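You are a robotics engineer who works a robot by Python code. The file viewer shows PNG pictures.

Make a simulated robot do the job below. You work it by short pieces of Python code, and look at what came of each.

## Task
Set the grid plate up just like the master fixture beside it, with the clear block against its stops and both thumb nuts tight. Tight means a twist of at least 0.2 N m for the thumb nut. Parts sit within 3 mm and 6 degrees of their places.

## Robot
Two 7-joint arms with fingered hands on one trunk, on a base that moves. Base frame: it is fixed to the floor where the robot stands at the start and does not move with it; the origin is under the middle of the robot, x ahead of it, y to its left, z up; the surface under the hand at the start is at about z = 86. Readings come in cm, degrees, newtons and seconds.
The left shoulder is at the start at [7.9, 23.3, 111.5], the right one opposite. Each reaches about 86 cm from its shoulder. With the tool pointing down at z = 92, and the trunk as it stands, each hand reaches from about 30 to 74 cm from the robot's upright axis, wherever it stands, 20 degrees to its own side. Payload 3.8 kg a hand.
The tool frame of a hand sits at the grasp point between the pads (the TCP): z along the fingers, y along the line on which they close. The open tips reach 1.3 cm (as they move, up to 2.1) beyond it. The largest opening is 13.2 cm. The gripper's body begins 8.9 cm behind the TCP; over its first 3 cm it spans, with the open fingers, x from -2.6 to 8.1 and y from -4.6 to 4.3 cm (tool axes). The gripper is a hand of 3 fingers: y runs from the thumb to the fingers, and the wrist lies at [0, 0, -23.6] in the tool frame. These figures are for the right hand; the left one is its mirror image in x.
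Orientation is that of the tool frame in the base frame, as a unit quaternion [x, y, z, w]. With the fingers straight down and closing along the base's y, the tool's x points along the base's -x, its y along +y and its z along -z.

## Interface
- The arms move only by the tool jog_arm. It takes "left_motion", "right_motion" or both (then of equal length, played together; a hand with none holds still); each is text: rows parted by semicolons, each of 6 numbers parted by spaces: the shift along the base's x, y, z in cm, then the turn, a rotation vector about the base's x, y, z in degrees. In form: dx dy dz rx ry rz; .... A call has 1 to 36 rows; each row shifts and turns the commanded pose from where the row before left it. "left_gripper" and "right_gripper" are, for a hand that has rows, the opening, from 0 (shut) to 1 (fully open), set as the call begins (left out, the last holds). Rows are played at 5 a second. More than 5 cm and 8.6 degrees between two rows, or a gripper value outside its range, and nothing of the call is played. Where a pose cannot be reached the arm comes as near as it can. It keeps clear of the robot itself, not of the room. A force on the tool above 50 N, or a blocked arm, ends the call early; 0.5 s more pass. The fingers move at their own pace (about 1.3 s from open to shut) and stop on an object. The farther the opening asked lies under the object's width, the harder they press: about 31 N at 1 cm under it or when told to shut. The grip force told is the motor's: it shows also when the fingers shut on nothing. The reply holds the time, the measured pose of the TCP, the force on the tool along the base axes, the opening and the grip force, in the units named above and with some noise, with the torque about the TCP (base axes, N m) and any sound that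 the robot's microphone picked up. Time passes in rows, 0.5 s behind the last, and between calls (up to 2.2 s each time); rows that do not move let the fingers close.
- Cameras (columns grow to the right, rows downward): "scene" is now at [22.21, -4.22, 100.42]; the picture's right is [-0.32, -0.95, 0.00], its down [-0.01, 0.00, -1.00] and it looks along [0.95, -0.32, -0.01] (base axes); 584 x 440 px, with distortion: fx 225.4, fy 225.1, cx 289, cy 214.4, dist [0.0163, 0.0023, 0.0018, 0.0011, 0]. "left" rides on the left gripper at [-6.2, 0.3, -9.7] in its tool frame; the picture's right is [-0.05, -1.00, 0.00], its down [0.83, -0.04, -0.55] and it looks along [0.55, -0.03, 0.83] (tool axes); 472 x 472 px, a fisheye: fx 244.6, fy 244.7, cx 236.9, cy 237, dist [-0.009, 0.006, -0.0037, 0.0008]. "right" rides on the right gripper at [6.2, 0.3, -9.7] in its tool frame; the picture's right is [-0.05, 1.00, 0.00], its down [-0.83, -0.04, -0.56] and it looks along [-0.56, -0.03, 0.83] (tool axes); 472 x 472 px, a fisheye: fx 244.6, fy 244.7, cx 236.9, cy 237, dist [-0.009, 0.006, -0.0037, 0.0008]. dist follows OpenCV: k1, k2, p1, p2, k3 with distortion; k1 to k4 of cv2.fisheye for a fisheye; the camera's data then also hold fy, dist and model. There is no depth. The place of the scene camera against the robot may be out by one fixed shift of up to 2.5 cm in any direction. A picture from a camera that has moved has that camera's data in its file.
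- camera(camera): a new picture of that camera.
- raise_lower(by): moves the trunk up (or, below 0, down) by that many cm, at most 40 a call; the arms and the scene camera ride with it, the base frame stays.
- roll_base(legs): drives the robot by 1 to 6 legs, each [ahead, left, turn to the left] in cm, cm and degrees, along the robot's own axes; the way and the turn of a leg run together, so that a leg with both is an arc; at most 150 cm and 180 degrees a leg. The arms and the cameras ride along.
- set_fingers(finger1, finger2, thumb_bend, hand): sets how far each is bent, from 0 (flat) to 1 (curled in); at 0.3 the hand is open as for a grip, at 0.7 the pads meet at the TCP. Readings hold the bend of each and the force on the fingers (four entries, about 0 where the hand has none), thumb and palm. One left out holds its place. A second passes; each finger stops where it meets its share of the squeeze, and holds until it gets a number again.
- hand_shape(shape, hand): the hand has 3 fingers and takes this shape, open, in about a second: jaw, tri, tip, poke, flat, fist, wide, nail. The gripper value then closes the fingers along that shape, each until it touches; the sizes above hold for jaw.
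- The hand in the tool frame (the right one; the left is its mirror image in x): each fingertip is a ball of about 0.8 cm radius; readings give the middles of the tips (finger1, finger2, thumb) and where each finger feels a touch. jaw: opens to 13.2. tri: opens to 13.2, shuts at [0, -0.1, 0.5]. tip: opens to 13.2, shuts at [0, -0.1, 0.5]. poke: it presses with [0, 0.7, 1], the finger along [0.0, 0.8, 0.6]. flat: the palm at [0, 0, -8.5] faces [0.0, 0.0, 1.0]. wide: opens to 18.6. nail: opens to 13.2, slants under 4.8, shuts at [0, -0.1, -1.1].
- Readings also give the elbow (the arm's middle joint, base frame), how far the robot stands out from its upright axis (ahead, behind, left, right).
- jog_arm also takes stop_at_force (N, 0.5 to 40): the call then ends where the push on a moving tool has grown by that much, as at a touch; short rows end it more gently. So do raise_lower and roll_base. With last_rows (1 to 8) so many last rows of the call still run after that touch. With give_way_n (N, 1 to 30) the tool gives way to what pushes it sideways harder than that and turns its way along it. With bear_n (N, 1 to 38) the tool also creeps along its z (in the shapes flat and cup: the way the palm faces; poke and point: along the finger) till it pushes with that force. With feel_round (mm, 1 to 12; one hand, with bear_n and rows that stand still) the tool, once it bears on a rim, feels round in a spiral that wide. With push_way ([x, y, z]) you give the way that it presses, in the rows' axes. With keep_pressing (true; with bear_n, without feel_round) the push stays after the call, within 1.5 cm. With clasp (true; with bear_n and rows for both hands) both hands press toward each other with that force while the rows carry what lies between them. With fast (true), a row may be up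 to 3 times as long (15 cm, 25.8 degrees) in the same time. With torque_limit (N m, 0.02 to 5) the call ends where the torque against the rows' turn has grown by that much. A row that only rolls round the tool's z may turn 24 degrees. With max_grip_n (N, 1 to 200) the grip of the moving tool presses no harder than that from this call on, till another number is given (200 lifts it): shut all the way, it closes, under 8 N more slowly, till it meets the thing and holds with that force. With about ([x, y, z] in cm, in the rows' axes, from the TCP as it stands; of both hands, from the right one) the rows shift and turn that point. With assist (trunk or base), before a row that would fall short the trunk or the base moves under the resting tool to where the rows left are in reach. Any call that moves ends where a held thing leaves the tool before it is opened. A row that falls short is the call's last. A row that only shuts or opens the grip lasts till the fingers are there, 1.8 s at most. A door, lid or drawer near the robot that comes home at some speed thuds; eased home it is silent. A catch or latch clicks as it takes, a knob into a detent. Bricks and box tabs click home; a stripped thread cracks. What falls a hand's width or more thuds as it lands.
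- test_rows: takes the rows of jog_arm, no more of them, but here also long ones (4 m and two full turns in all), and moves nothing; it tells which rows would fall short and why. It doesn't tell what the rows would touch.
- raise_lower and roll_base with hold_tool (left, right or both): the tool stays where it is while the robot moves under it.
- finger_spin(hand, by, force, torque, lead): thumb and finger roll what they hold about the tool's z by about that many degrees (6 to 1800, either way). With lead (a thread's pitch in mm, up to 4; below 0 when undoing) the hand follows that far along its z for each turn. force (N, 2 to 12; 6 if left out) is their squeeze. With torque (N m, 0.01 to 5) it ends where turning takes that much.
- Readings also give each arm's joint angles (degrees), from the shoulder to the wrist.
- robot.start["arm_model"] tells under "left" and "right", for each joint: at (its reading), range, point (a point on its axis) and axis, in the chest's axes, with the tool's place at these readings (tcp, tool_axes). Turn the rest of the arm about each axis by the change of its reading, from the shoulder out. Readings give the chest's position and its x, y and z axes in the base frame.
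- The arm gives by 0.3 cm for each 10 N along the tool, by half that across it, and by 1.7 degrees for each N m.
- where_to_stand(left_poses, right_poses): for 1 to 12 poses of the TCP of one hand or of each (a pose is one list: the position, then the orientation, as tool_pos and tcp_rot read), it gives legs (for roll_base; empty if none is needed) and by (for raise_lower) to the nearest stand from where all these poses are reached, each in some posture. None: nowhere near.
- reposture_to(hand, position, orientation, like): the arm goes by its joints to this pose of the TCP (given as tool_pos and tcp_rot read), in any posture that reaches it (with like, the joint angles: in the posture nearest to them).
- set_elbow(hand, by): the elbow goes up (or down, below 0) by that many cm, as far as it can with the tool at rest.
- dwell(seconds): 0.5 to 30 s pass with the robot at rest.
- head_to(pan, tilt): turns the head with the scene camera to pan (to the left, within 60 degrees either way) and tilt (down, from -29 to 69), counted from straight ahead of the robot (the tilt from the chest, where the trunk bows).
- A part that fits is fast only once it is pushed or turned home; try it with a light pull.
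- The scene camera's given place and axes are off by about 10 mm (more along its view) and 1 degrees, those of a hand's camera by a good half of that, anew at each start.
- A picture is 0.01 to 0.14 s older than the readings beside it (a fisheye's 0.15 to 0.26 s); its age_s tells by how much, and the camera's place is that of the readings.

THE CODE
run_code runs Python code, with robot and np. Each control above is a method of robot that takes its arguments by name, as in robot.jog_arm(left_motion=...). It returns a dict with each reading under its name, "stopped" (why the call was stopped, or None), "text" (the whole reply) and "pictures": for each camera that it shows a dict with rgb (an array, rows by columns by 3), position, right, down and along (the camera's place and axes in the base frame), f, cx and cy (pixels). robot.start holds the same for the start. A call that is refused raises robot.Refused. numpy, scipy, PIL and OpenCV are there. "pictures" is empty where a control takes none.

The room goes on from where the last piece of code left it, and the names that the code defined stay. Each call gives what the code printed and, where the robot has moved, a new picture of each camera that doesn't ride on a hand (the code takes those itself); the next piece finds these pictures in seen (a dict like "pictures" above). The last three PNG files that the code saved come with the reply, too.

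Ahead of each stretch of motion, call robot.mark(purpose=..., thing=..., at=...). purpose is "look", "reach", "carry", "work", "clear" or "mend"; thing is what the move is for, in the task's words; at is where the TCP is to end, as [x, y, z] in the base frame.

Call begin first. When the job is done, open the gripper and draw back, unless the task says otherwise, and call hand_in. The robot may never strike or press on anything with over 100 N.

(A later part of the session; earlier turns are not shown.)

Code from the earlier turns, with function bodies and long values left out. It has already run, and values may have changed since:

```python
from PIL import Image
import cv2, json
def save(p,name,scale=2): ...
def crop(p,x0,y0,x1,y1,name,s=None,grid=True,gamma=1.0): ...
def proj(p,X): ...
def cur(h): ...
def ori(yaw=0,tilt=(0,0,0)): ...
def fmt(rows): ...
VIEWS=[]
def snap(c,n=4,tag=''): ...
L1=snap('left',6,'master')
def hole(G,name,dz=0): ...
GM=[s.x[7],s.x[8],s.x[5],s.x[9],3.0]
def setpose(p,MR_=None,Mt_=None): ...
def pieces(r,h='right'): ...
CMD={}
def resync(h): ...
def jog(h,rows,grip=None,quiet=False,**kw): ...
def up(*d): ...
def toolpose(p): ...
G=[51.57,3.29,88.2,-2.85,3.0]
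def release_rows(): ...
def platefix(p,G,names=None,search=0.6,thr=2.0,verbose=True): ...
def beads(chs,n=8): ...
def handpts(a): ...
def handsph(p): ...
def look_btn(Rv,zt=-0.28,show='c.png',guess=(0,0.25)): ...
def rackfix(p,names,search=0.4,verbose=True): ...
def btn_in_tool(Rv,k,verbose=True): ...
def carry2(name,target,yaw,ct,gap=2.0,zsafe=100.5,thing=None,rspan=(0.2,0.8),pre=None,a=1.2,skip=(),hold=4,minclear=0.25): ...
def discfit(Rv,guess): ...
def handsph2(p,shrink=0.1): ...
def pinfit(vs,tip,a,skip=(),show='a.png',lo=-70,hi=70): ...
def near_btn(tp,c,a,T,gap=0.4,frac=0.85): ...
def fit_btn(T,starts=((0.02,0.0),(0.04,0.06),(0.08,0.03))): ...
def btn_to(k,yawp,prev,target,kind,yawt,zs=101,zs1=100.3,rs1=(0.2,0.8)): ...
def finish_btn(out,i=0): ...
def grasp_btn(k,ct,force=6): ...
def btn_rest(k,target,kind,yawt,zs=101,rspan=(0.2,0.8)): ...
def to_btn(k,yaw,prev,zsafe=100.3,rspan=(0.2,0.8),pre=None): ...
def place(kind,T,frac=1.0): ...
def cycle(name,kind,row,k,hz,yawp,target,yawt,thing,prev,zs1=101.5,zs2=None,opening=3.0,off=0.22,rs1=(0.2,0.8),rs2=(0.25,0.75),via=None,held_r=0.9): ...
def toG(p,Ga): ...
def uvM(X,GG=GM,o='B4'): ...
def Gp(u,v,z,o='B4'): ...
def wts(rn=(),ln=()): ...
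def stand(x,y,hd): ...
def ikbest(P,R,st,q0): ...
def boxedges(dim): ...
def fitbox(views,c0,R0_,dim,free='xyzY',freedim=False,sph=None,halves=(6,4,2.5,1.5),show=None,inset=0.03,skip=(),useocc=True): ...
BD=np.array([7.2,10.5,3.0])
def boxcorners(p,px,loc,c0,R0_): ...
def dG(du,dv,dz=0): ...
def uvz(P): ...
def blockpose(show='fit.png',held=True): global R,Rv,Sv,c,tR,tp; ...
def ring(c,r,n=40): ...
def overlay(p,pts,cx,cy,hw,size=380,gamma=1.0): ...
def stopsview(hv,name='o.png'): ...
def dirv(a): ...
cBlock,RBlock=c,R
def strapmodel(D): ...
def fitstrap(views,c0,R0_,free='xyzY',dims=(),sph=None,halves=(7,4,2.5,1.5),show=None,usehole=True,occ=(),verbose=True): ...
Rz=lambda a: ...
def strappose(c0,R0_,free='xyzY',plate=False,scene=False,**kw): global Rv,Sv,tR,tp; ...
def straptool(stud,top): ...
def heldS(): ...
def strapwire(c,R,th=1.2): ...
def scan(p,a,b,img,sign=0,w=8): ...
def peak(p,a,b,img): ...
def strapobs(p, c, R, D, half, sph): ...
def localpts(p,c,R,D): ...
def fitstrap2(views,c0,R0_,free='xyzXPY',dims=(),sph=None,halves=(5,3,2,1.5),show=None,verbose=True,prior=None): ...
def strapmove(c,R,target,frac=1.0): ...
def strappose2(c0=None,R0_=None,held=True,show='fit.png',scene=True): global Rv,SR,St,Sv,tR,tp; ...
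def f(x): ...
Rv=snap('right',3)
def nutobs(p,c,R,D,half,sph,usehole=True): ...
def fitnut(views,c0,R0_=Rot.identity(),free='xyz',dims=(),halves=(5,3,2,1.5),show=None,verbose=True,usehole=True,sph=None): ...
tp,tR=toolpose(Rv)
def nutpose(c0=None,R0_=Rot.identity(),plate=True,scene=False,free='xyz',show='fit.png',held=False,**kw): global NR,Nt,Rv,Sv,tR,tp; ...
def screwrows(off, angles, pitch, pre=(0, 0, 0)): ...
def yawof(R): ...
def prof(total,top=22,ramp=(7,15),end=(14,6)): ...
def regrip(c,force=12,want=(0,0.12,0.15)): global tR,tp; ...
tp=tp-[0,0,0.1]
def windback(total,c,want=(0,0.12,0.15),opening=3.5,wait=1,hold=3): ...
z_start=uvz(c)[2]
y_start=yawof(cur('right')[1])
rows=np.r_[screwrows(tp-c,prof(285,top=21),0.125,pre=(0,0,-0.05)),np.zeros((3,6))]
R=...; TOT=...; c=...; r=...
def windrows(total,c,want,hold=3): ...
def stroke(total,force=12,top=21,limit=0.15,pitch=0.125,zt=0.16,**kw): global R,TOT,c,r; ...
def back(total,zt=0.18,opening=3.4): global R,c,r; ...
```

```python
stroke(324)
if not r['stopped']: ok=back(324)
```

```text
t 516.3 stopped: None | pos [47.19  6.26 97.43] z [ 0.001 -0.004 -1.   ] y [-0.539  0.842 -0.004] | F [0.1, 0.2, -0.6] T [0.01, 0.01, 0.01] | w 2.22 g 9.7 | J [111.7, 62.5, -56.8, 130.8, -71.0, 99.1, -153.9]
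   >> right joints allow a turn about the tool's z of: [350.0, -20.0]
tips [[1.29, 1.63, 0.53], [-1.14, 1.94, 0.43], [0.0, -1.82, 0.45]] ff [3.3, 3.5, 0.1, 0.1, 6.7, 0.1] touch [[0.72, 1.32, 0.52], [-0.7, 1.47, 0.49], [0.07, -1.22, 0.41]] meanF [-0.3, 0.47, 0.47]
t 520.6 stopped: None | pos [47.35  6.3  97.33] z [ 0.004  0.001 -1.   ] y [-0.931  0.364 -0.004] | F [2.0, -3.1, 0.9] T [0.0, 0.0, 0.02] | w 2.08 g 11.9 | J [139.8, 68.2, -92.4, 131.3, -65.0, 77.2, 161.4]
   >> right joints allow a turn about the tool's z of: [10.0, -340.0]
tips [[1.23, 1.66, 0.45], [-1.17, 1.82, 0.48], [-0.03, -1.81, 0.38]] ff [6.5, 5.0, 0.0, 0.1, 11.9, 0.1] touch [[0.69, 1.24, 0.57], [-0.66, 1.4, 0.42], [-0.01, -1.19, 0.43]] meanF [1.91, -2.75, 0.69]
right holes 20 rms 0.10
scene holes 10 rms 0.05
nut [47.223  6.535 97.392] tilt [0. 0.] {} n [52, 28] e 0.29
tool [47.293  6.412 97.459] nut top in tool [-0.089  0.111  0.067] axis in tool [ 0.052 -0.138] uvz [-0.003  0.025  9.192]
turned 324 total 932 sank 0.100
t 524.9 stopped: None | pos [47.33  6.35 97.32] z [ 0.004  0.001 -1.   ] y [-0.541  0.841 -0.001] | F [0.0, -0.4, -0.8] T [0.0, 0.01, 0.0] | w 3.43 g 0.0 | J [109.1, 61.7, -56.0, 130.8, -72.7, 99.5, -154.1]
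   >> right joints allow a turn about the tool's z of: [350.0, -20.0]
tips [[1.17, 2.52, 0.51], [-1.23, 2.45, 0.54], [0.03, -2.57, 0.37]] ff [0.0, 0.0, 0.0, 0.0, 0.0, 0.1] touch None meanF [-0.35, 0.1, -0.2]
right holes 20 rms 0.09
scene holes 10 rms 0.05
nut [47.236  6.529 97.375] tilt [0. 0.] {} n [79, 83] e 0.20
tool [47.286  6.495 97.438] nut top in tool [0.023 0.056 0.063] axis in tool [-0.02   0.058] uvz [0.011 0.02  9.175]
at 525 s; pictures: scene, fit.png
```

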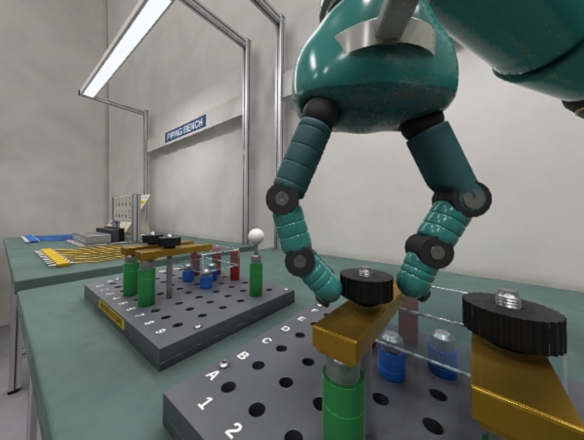

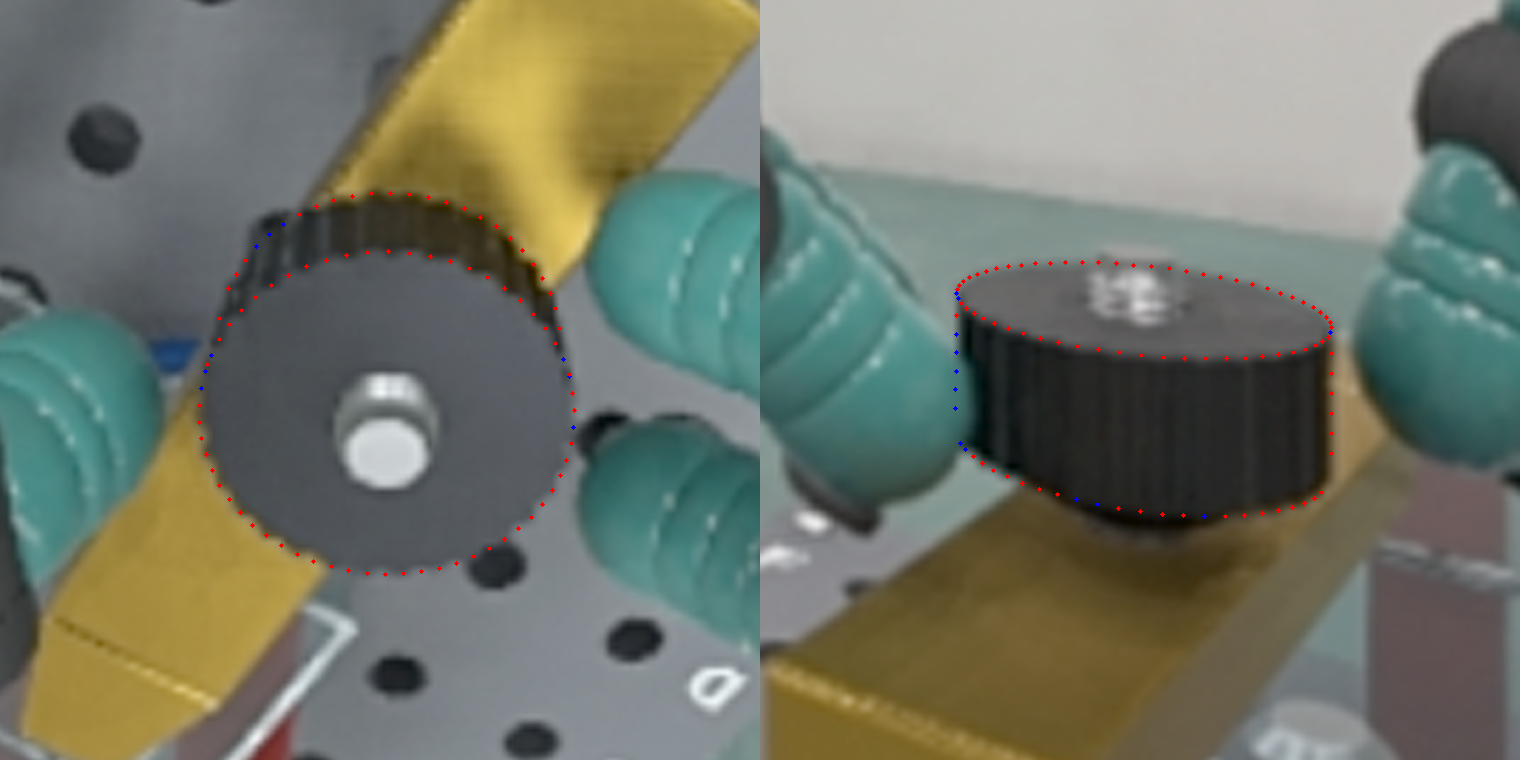

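```python
stroke(326,zt=0.22)
if not r['stopped']: ok=back(326,zt=0.28)
```

```text
t 526.2 stopped: None | pos [47.29  6.21 97.55] z [ 0.004  0.001 -1.   ] y [-0.539  0.842 -0.001] | F [-0.3, 0.3, -0.3] T [-0.02, 0.0, -0.06] | w 2.01 g 8.9 | J [109.2, 61.9, -55.8, 130.8, -72.4, 99.6, -154.1]
   >> right joints allow a turn about the tool's z of: [350.0, -20.0]
tips [[1.19, 1.79, 0.53], [-1.11, 1.83, 0.46], [-0.05, -1.9, 0.36]] ff [3.4, 3.7, 0.1, 0.1, 6.8, 0.1] touch [[0.79, 1.38, 0.55], [-0.66, 1.5, 0.54], [-0.12, -1.24, 0.39]] meanF [-0.26, 0.53, -0.07]
t 530.5 stopped: None | pos [47.41  6.43 97.37] z [ 0.005  0.003 -1.   ] y [-0.919  0.395 -0.003] | F [-0.3, 0.3, -0.1] T [0.03, 0.02, 0.04] | w 1.91 g 11.0 | J [140.1, 68.3, -92.6, 131.3, -65.1, 77.0, 163.3]
   >> right joints allow a turn about the tool's z of: [10.0, -340.0]
tips [[1.21, 1.67, 0.51], [-1.17, 1.72, 0.48], [-0.04, -1.81, 0.39]] ff [7.7, 5.9, 0.0, 0.0, 10.7, 0.0] touch [[0.86, 1.33, 0.51], [-0.71, 1.41, 0.57], [-0.1, -1.2, 0.46]] meanF [-0.57, 0.49, 0.17]
right holes 20 rms 0.09
scene holes 10 rms 0.05
nut [47.232  6.522 97.282] tilt [0. 0.] {} n [48, 33] e 0.22
tool [47.354  6.492 97.489] nut top in tool [0.022 0.124 0.207] axis in tool [-0.156 -0.062] uvz [0.006 0.012 9.082]
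turned 326 total 1257 sank 0.093
t 534.8 stopped: None | pos [47.44  6.22 97.59] z [ 0.001 -0.002 -1.   ] y [-0.539  0.842 -0.002] | F [-0.1, -0.6, -0.5] T [0.01, -0.04, -0.03] | w 3.19 g 0.1 | J [110.9, 62.5, -56.2, 130.7, -71.2, 99.3, -154.1]
   >> right joints allow a turn about the tool's z of: [350.0, -20.0]
tips [[1.21, 2.44, 0.67], [-1.26, 2.5, 0.64], [0.03, -2.68, 0.33]] ff [0.0, 0.0, 0.0, 0.0, 0.0, 0.0] touch None meanF [-0.11, -0.15, -0.09]
right holes 20 rms 0.07
scene holes 11 rms 0.08
nut [47.227  6.525 97.276] tilt [0. 0.] {} n [82, 78] e 0.20
tool [47.289  6.437 97.592] nut top in tool [0.004 0.108 0.316] axis in tool [0.164 0.024] uvz [0.001 0.015 9.076]
at 535 s; pictures: scene, fit.png
```

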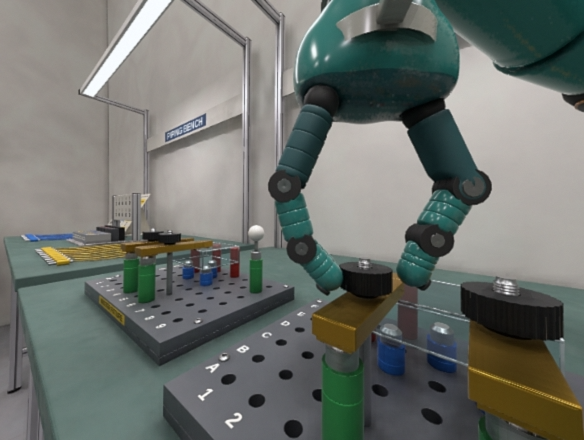

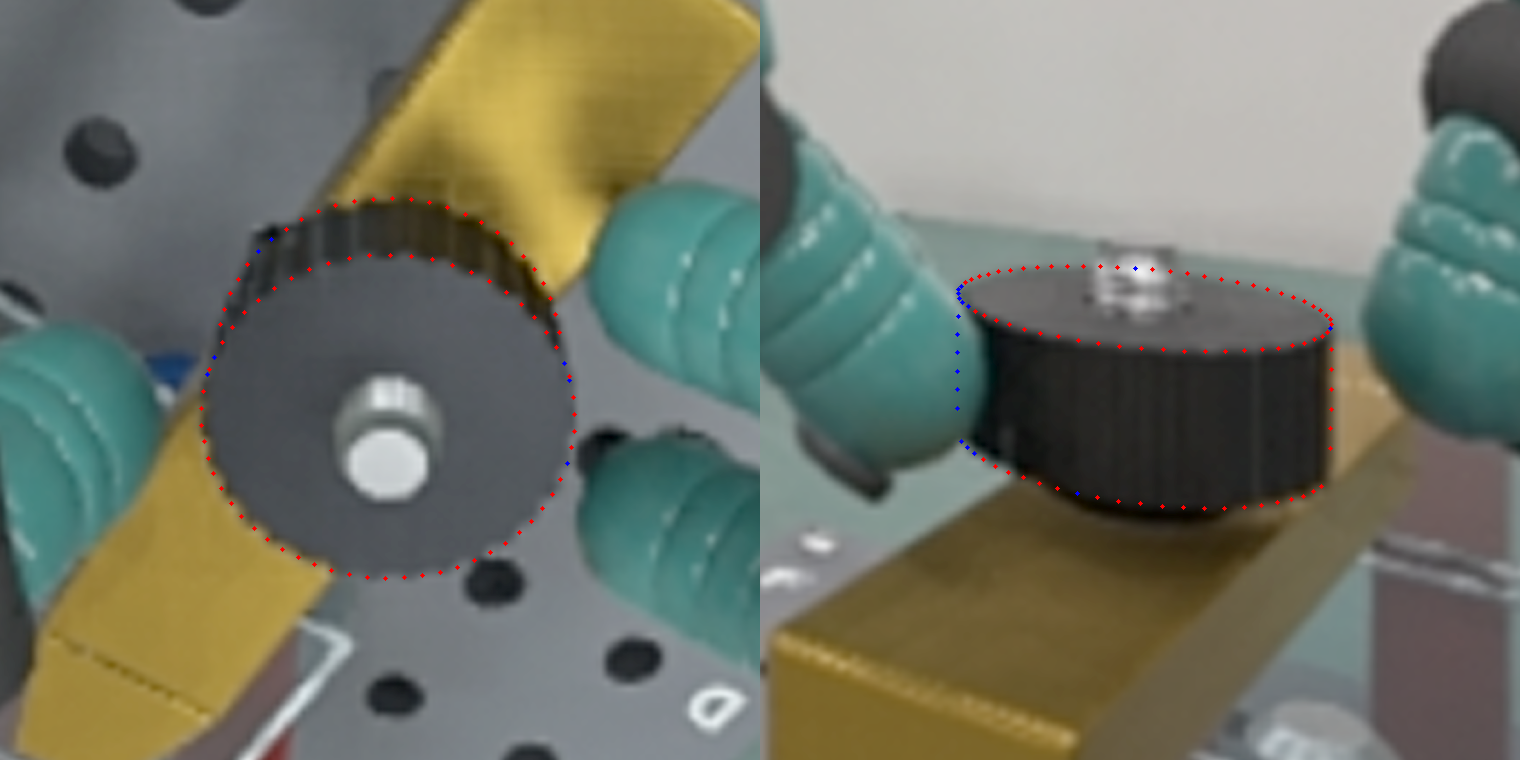

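```python
r=regrip(c,force=28,want=(0,0.1,0.22)); pieces(r); z0=uvz(c)[2]; y0=yawof(cur('right')[1])
ang=[6,13]+[18]*8+[15,12,10]+[8]*6+[6]*12+[4,2]; print(sum(ang),len(ang))
rows=np.r_[screwrows(tp-c,ang,0.09),np.zeros((2,6))]
r=jog('right',rows,torque_limit=0.27); pieces(r); a=(y0-yawof(cur('right')[1]))%360; TOT+=a; print('turned',a,TOT)
c,R=nutpose(c-[0,0,0.09],free='xyz',held=True,scene=True,usehole=False); save(Rv,'r.png',2)
```

```text
t 536.0 stopped: None | pos [47.35  6.2  97.5 ] z [-0.002 -0.001 -1.   ] y [-0.539  0.842  0.001] | F [-0.5, -1.0, -0.3] T [0.04, 0.05, -0.07] | w 2.04 g 27.6 | J [110.8, 62.5, -56.3, 130.9, -71.5, 99.1, -154.0]
   >> right joints allow a turn about the tool's z of: [350.0, -20.0]
tips [[1.19, 1.73, 0.52], [-1.2, 1.71, 0.48], [0.01, -1.77, 0.38]] ff [13.8, 13.5, 0.1, 0.0, 25.4, 0.0] touch [[0.88, 1.28, 0.51], [-0.94, 1.36, 0.52], [-0.1, -1.22, 0.39]] meanF [-0.45, 0.11, 0.75]
326 33
t 543.0 stopped: stopped in row 25 (right hand): the torque grew by the amount asked; the commanded pose is now the measured one | pos [47.61  6.45 97.26] z [-0.001  0.003 -1.   ] y [-0.891 -0.454 -0.001] | F [-0.1, 0.0, 1.2] T [0.02, 0.0, 0.16] | w 1.94 g 27.9 | J [135.2, 68.7, -86.3, 131.3, -66.1, 80.5, 114.3]
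   >> right joints allow a turn about the tool's z of: [60.0, -290.0]
   >> stopped in row 25 (right hand): the torque grew by the amount asked; the commanded pose is now the measured one
tips [[1.22, 1.47, 0.5], [-1.2, 1.71, 0.48], [-0.01, -1.68, 0.28]] ff [18.1, 15.9, 0.0, 0.0, 26.6, 0.0] touch [[0.83, 1.22, 0.51], [-0.77, 1.55, 0.49], [0.03, -1.08, 0.31]] meanF None
turned 275.6578400646914 1533.0781314600517
right holes 19 rms 0.10
scene holes 11 rms 0.06
nut [47.218  6.49  97.189] tilt [0. 0.] {} n [38, 8] e 0.33
tool [47.445  6.423 97.341] nut top in tool [-0.162  0.173  0.153] axis in tool [-0.174 -0.12 ] uvz [-0.006 -0.02   8.989]
at 543 s; pictures: scene, fit.png, r.png
```

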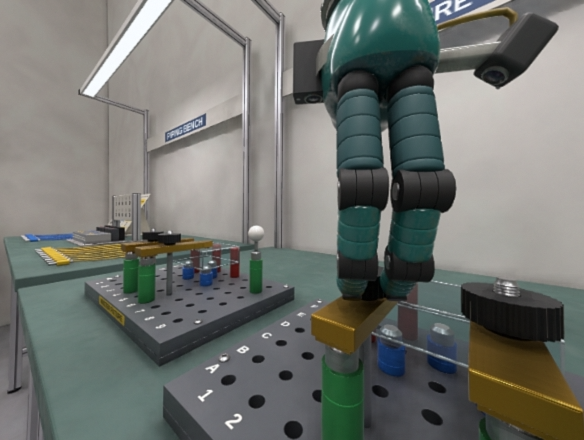

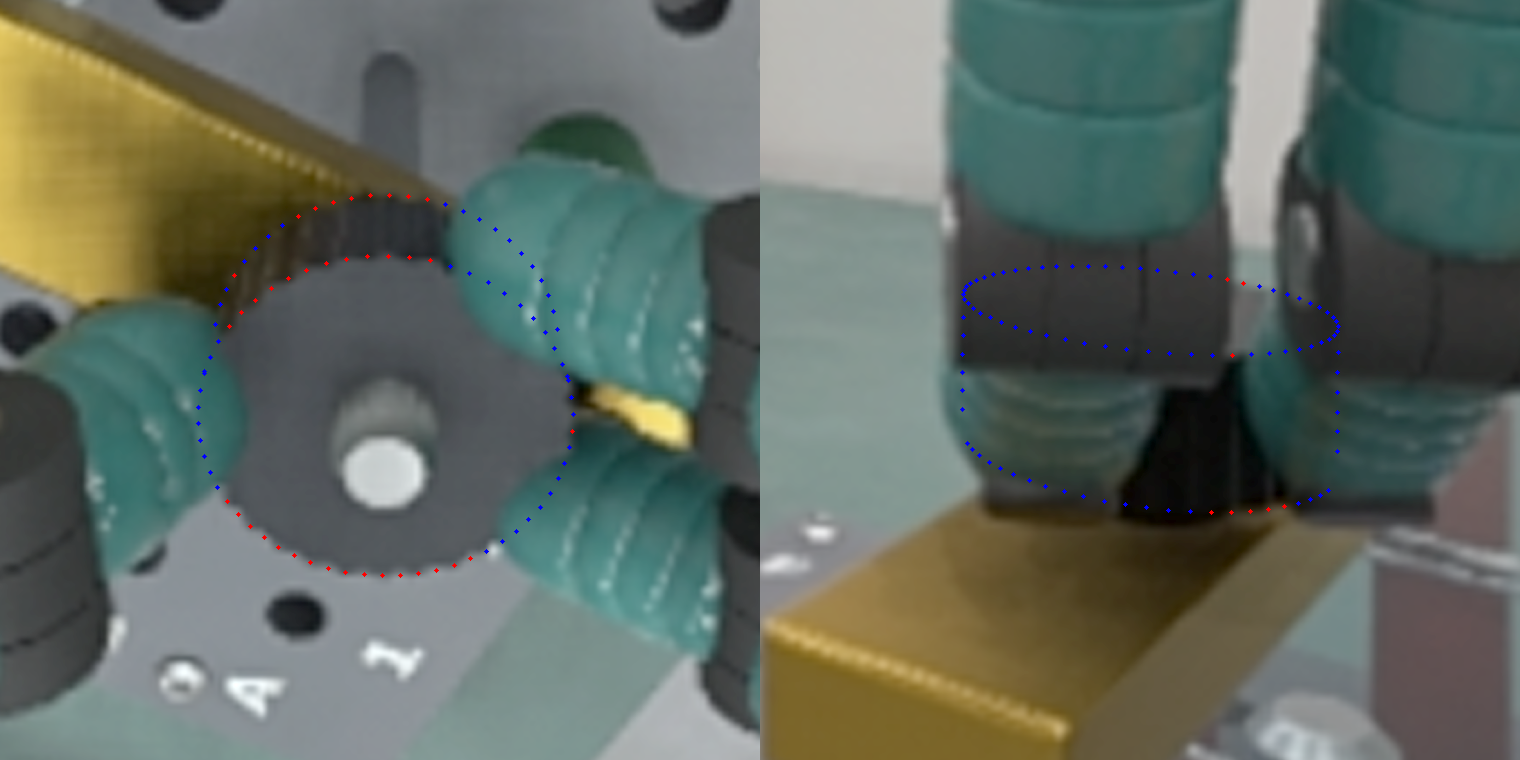

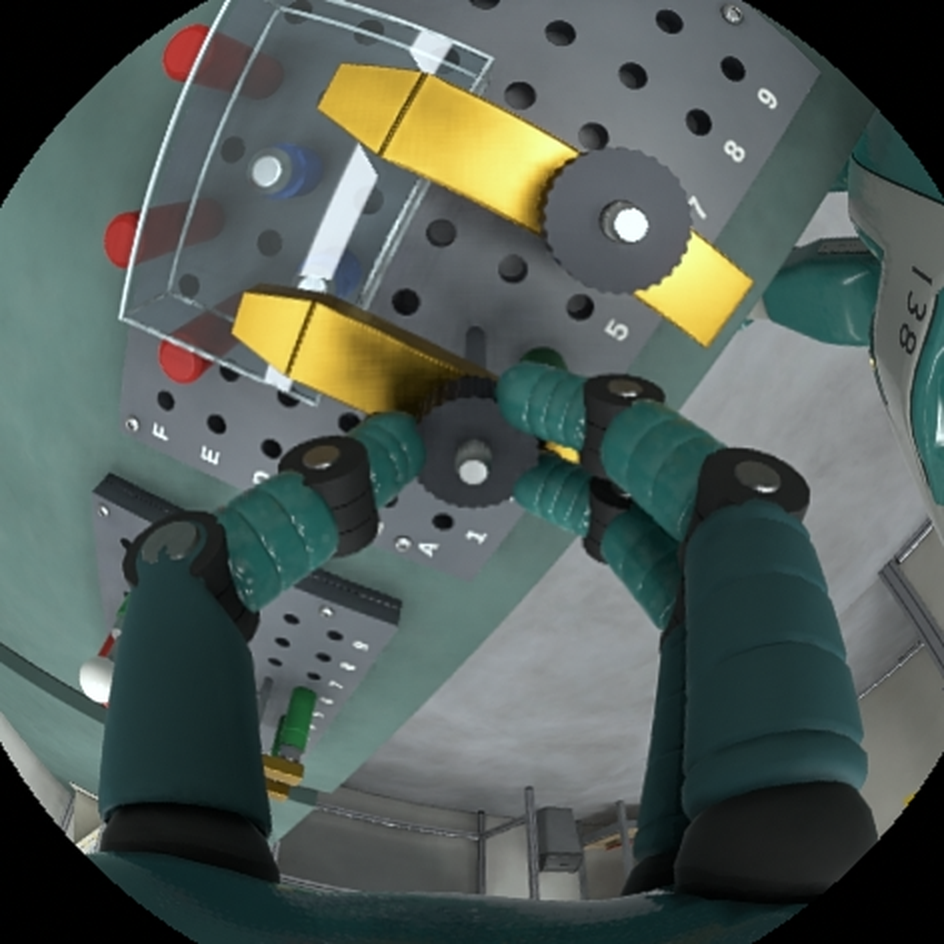

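```python
y0=yawof(cur('right')[1])
rows=np.r_[screwrows(tp-c,[2.5]*7,0.0),np.zeros((2,6))]
r=jog('right',rows,torque_limit=0.3); pieces(r); print('turned',(y0-yawof(cur('right')[1]))%360)
```

```text
t 545.8 stopped: stopped in row 7 (right hand): the torque grew by the amount asked; the commanded pose is now the measured one | pos [47.5   6.25 97.28] z [-0.     0.003 -1.   ] y [-0.97  -0.244 -0.   ] | F [0.5, -0.4, -0.9] T [0.01, -0.01, 0.32] | w 1.91 g 28.0 | J [135.9, 69.0, -87.2, 131.5, -65.8, 80.0, 126.9]
   >> right joints allow a turn about the tool's z of: [60.0, -310.0]
   >> stopped in row 7 (right hand): the torque grew by the amount asked; the commanded pose is now the measured one
tips [[1.15, 1.34, 0.45], [-1.12, 1.9, 0.5], [-0.06, -1.74, 0.43]] ff [21.1, 16.2, 0.0, 0.0, 28.7, 0.0] touch [[0.79, 1.03, 0.47], [-0.96, 1.46, 0.5], [0.08, -1.2, 0.26]] meanF None
turned 12.843069995383459
at 546 s; pictures: scene
```

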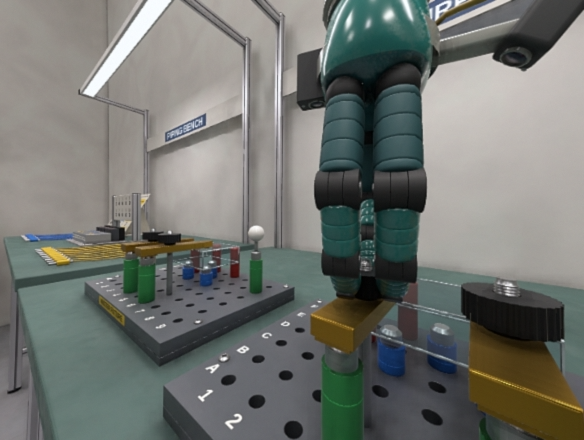

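```python
resync('right'); p0=CMD['right'][0]
robot.mark(purpose='clear',thing='thumb nut on B4',at=[float(x) for x in np.round(p0+[0,0,8],1)])
r=jog('right',up(0,0.15,0.7,1.5,2.0,1.9,1.2,0.5,0,0,0),grip=4.0/13.2); pieces(r)
Rv=snap('right',3); Sv=snap('scene',3); setpose(Rv); platefix(Rv,G); platefix(Sv,G); tp,tR=toolpose(Rv)
save(Rv,'r.png',2.5); save(Sv,'s.png',2.4)
c,R,d=fitbox([Rv,Sv],cBlock,RBlock,BD,free='xyzXPY',show='fit.png',useocc=True,sph=handsph(Rv),halves=(3,2,1.5))
print('block uvz',uvz(c),'yaw err',R.as_euler('xyz',degrees=True)[2]-G[3])
```

```text
t 549.1 stopped: None | pos [ 47.43   6.13 105.36] z [ 0. -0. -1.] y [-0.973 -0.229  0.   ] | F [0.8, 0.6, 0.2] T [0.0, 0.01, -0.02] | w 4.02 g 0.0 | J [142.6, 70.1, -81.2, 124.2, -55.2, 89.5, 123.9]
   >> right joints allow a turn about the tool's z of: [50.0, -310.0]
tips [[1.24, 2.86, 0.43], [-1.16, 2.8, 0.48], [0.0, -2.93, 0.43]] ff [0.1, 0.1, 0.1, 0.0, 0.0, 0.0] touch None meanF [0.25, 0.26, 0.11]
right holes 28 rms 0.11
scene holes 11 rms 0.06
box [54.593  3.091 92.903] rpy [-0.043 -0.11  -3.611] dim [ 7.2 10.5  3. ] n [108, 30] e 0.29
block uvz [ 7.529 -3.048  4.703] yaw err -0.7605314857745618
at 549 s; pictures: scene, r.png, s.png, fit.png
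```

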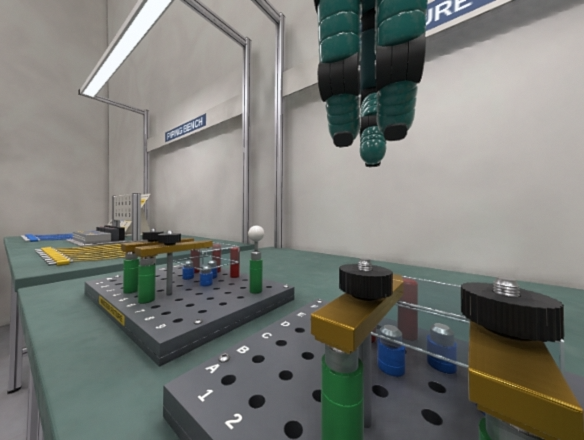

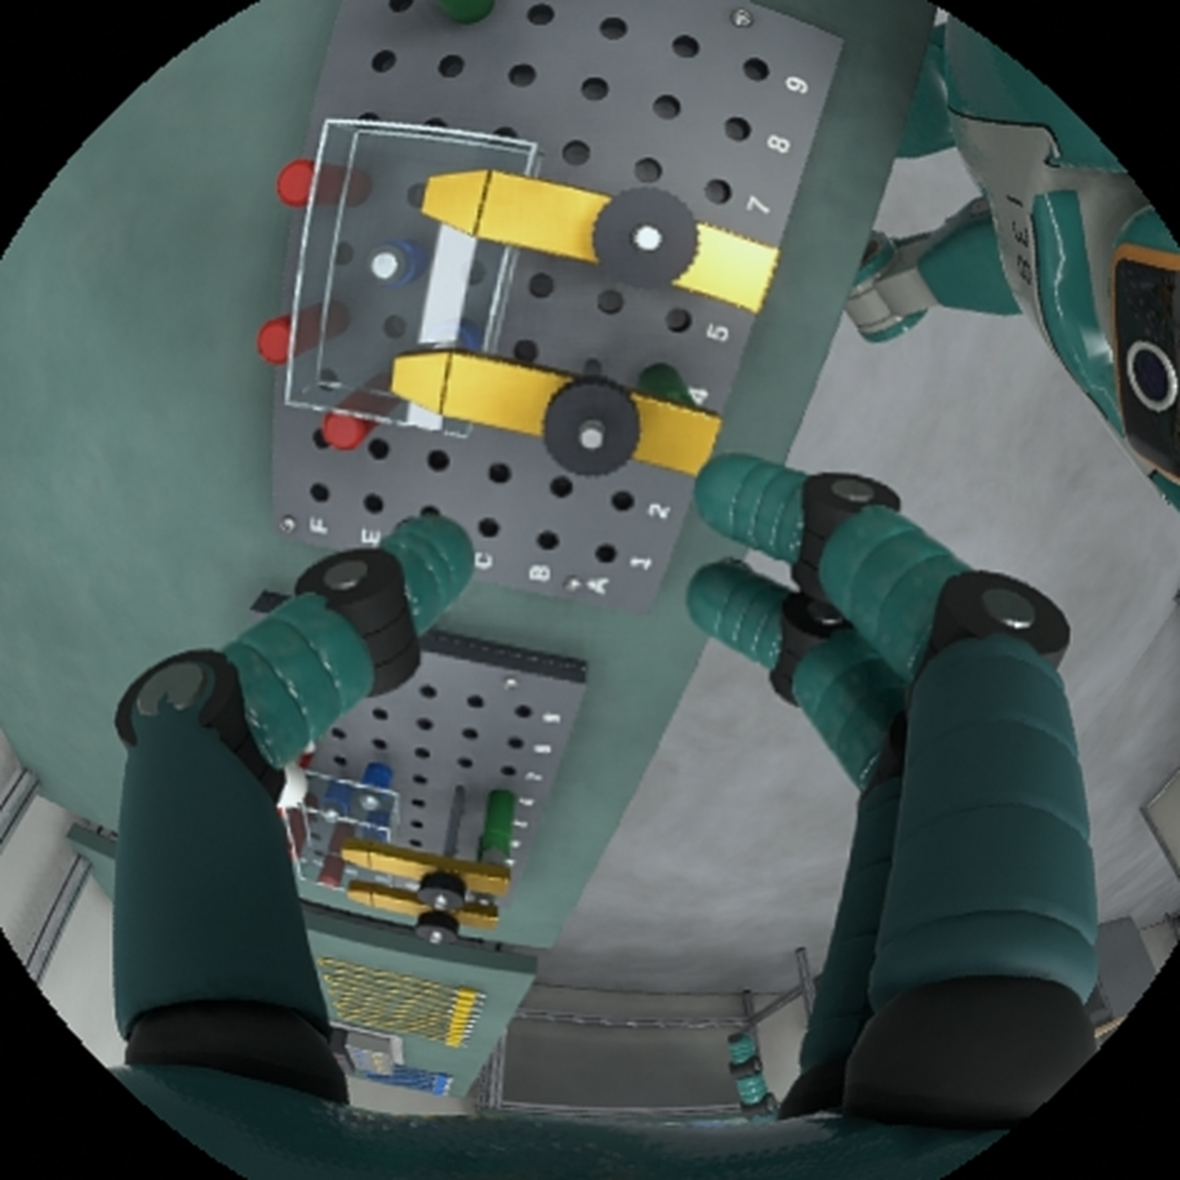

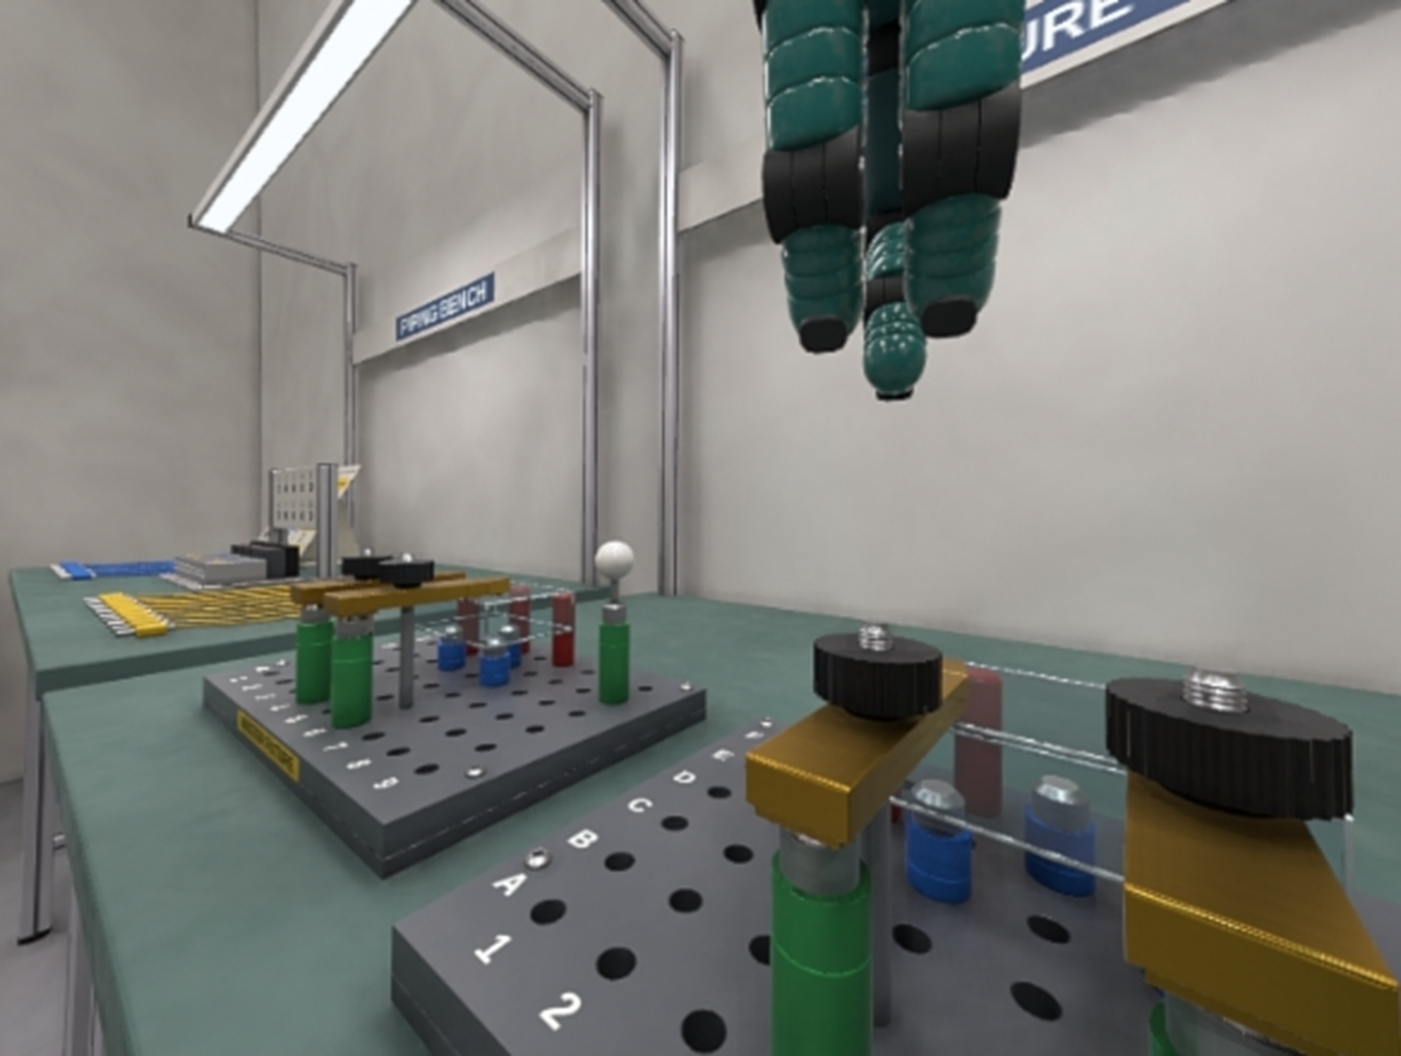

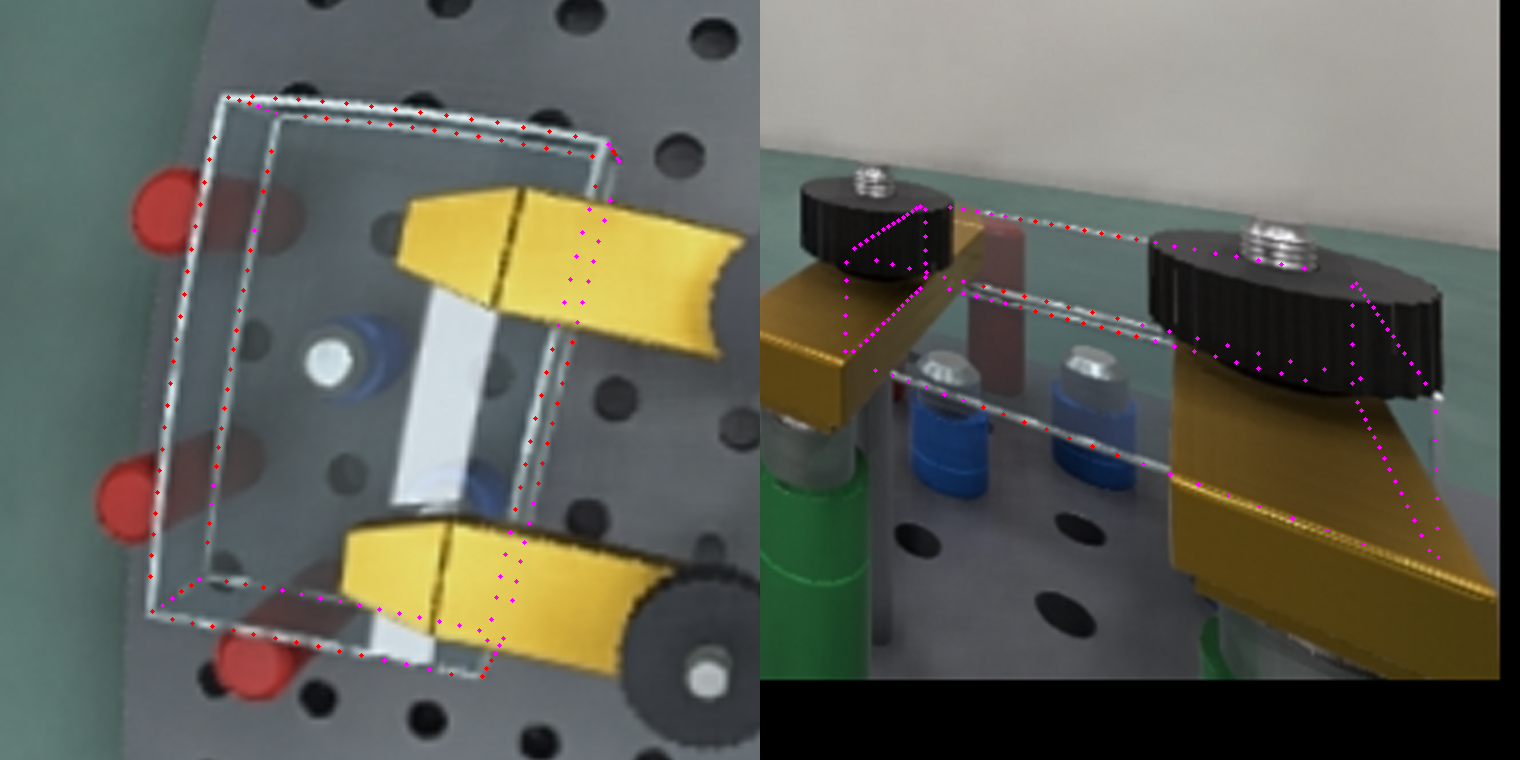

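```python
Vfin=Rv; Sfin=Sv
hv=[v for v in VIEWS if v['cam']=='right']
for V in (hv[-1],hv[-2]):
    cb,Rb,d=fitbox([V],c,R,BD,free='xyY',useocc=True,sph=handsph(V),halves=(2,1.5))
    e=np.radians(Rb.as_euler('xyz',degrees=True)[2]-G[3]); u=uvz(cb)
    print(' gaps F4 %.2f F6 %.2f E3 %.2f'%(11.1-(u[0]+3.6-e*(0-u[1])),11.1-(u[0]+3.6-e*(-6-u[1])),2.1-(u[1]+5.25+e*(9-u[0]))))
for n in ('B4','B6'):
    cs,Rs,D=fitstrap([Vfin],hole(G,n,7.4),Rz(G[3]),free='xyY',sph=handsph(Vfin),usehole=False,halves=(3,2,1.5),occ=('nutB6',))
    print(n,uvz(cs),'yaw err %.2f'%(Rs.as_euler('xyz',degrees=True)[2]-G[3]))
stopsview([hv[-2],hv[-1]])
pts=[]
for n,hh,rad in [('A4',6.2,0.5),('A6',6.2,0.5),('A4',5.0,1.0),('A4',0,1.0),('D4',3.2,0.5),('E5',3.2,0.5),('D6',3.2,0.5),('D4',0,1.0),('E5',0,1.0),('F4',0,0.9),('F4',5.65,0.7),('B4',9.0,1.5),('B6',9.0,1.5)]: pts.append(ring(hole(G,n,hh),rad,20))
Image.fromarray(overlay(Sfin,np.concatenate(pts),440,340,150,1200)[100:1000]).save('a.png')
```

```text
box [54.583  3.092 92.903] rpy [-0.043 -0.11  -3.544] dim [ 7.2 10.5  3. ] n [107] e 0.28
 gaps F4 -0.06 F6 0.02 E3 -0.08
box [54.596  3.061 92.903] rpy [-0.043 -0.11  -3.288] dim [ 7.2 10.5  3. ] n [92] e 0.28
 gaps F4 -0.06 F6 -0.01 E3 -0.06
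strap [47.153  6.531 95.6  ] rpy [ 0.     0.    -3.019] {} n [69] e 0.21
B4 [-0.073  0.017  7.4  ] yaw err -0.17
strap [46.863  0.602 95.6  ] rpy [ 0.    0.   -3.27] {} n [69] e 0.31
B6 [-0.068 -5.919  7.4  ] yaw err -0.42
at 549 s; pictures: o.png, a.png
```

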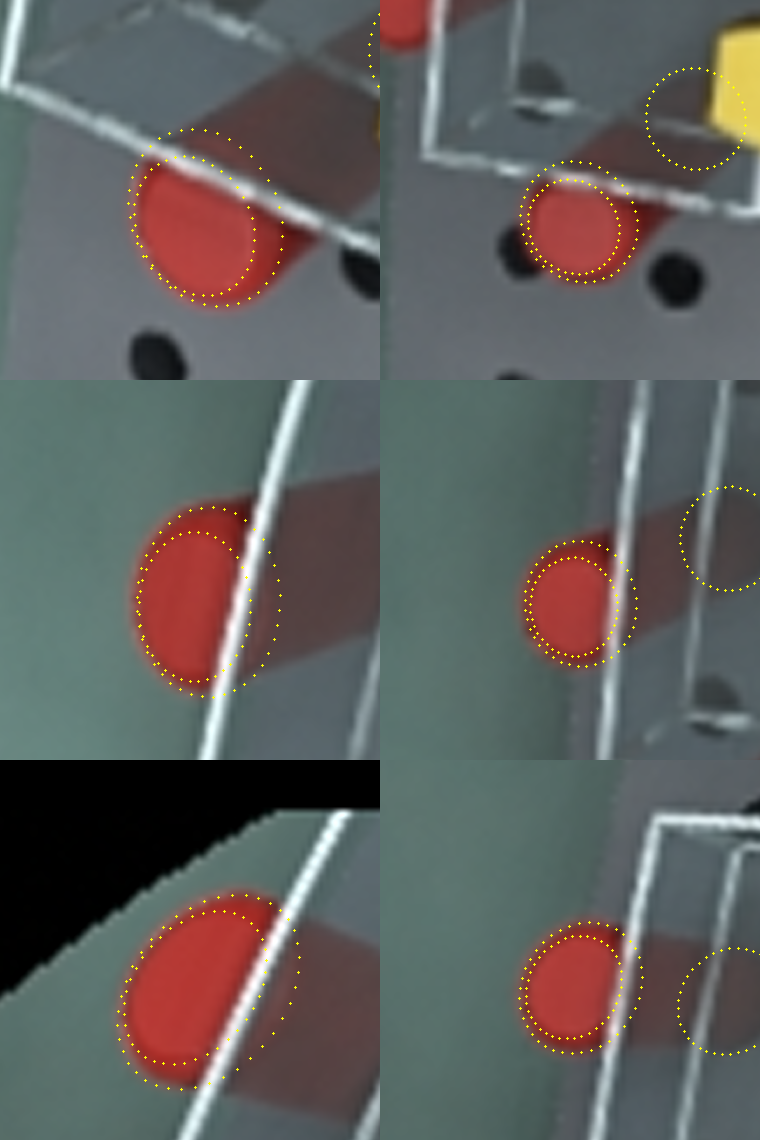

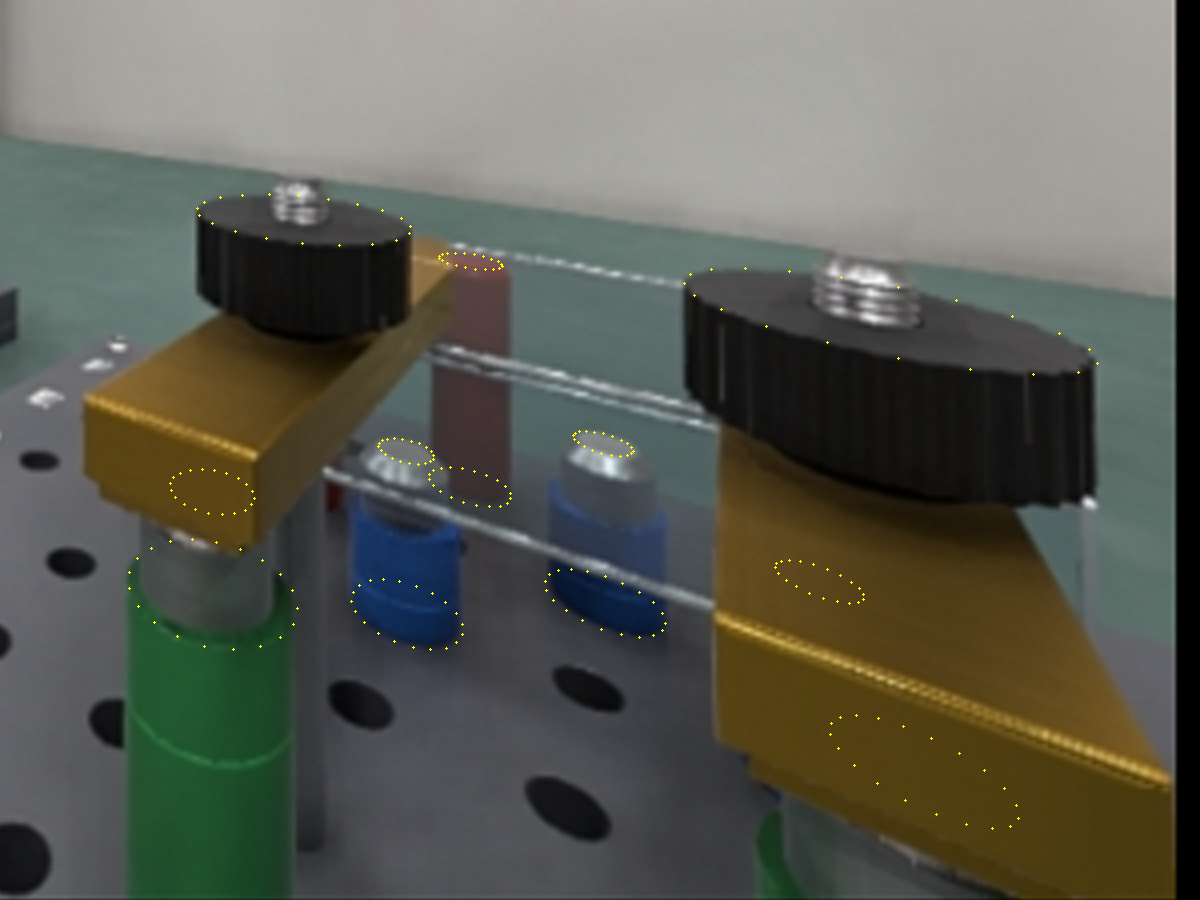

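```python
crop(Sfin,105,215,285,320,'a.png',s=8,gamma=0.8)
# rectified top views at strap height: master (left camera, earlier) and mine
def rectG(p,Gx,z,s=45):
    us=np.arange(15,-6,-1/s); vs=np.arange(5,-12,-1/s); U,V_=np.meshgrid(us,vs,indexing='ij'); a=np.radians(Gx[3]); o=hole(Gx,'B4')
    P=np.c_[o[0]+U.ravel()*np.cos(a)-V_.ravel()*np.sin(a),o[1]+U.ravel()*np.sin(a)+V_.ravel()*np.cos(a),np.full(U.size,o[2]+z)]
    uv=proj(p,P).reshape(*U.shape,2).astype(np.float32); im=cv2.remap(p['rgb'],uv[...,0],uv[...,1],cv2.INTER_CUBIC)
    for u,v in [(3.9,2.1),(11.1,2.1),(11.1,-8.4),(3.9,-8.4),(0,0),(0,-6),(6.78,0),(6.78,-6),(-4.08,0),(-4.08,-6)]: cv2.drawMarker(im,(int((5-v)*s),int((15-u)*s)),(255,0,255),cv2.MARKER_CROSS,12,1)
    return im
Image.fromarray(np.concatenate([rectG(L1,GM,6.2),rectG(Vfin,G,6.2)],1)).save('b.png')
```

```text
at 549 s; pictures: a.png, b.png
```

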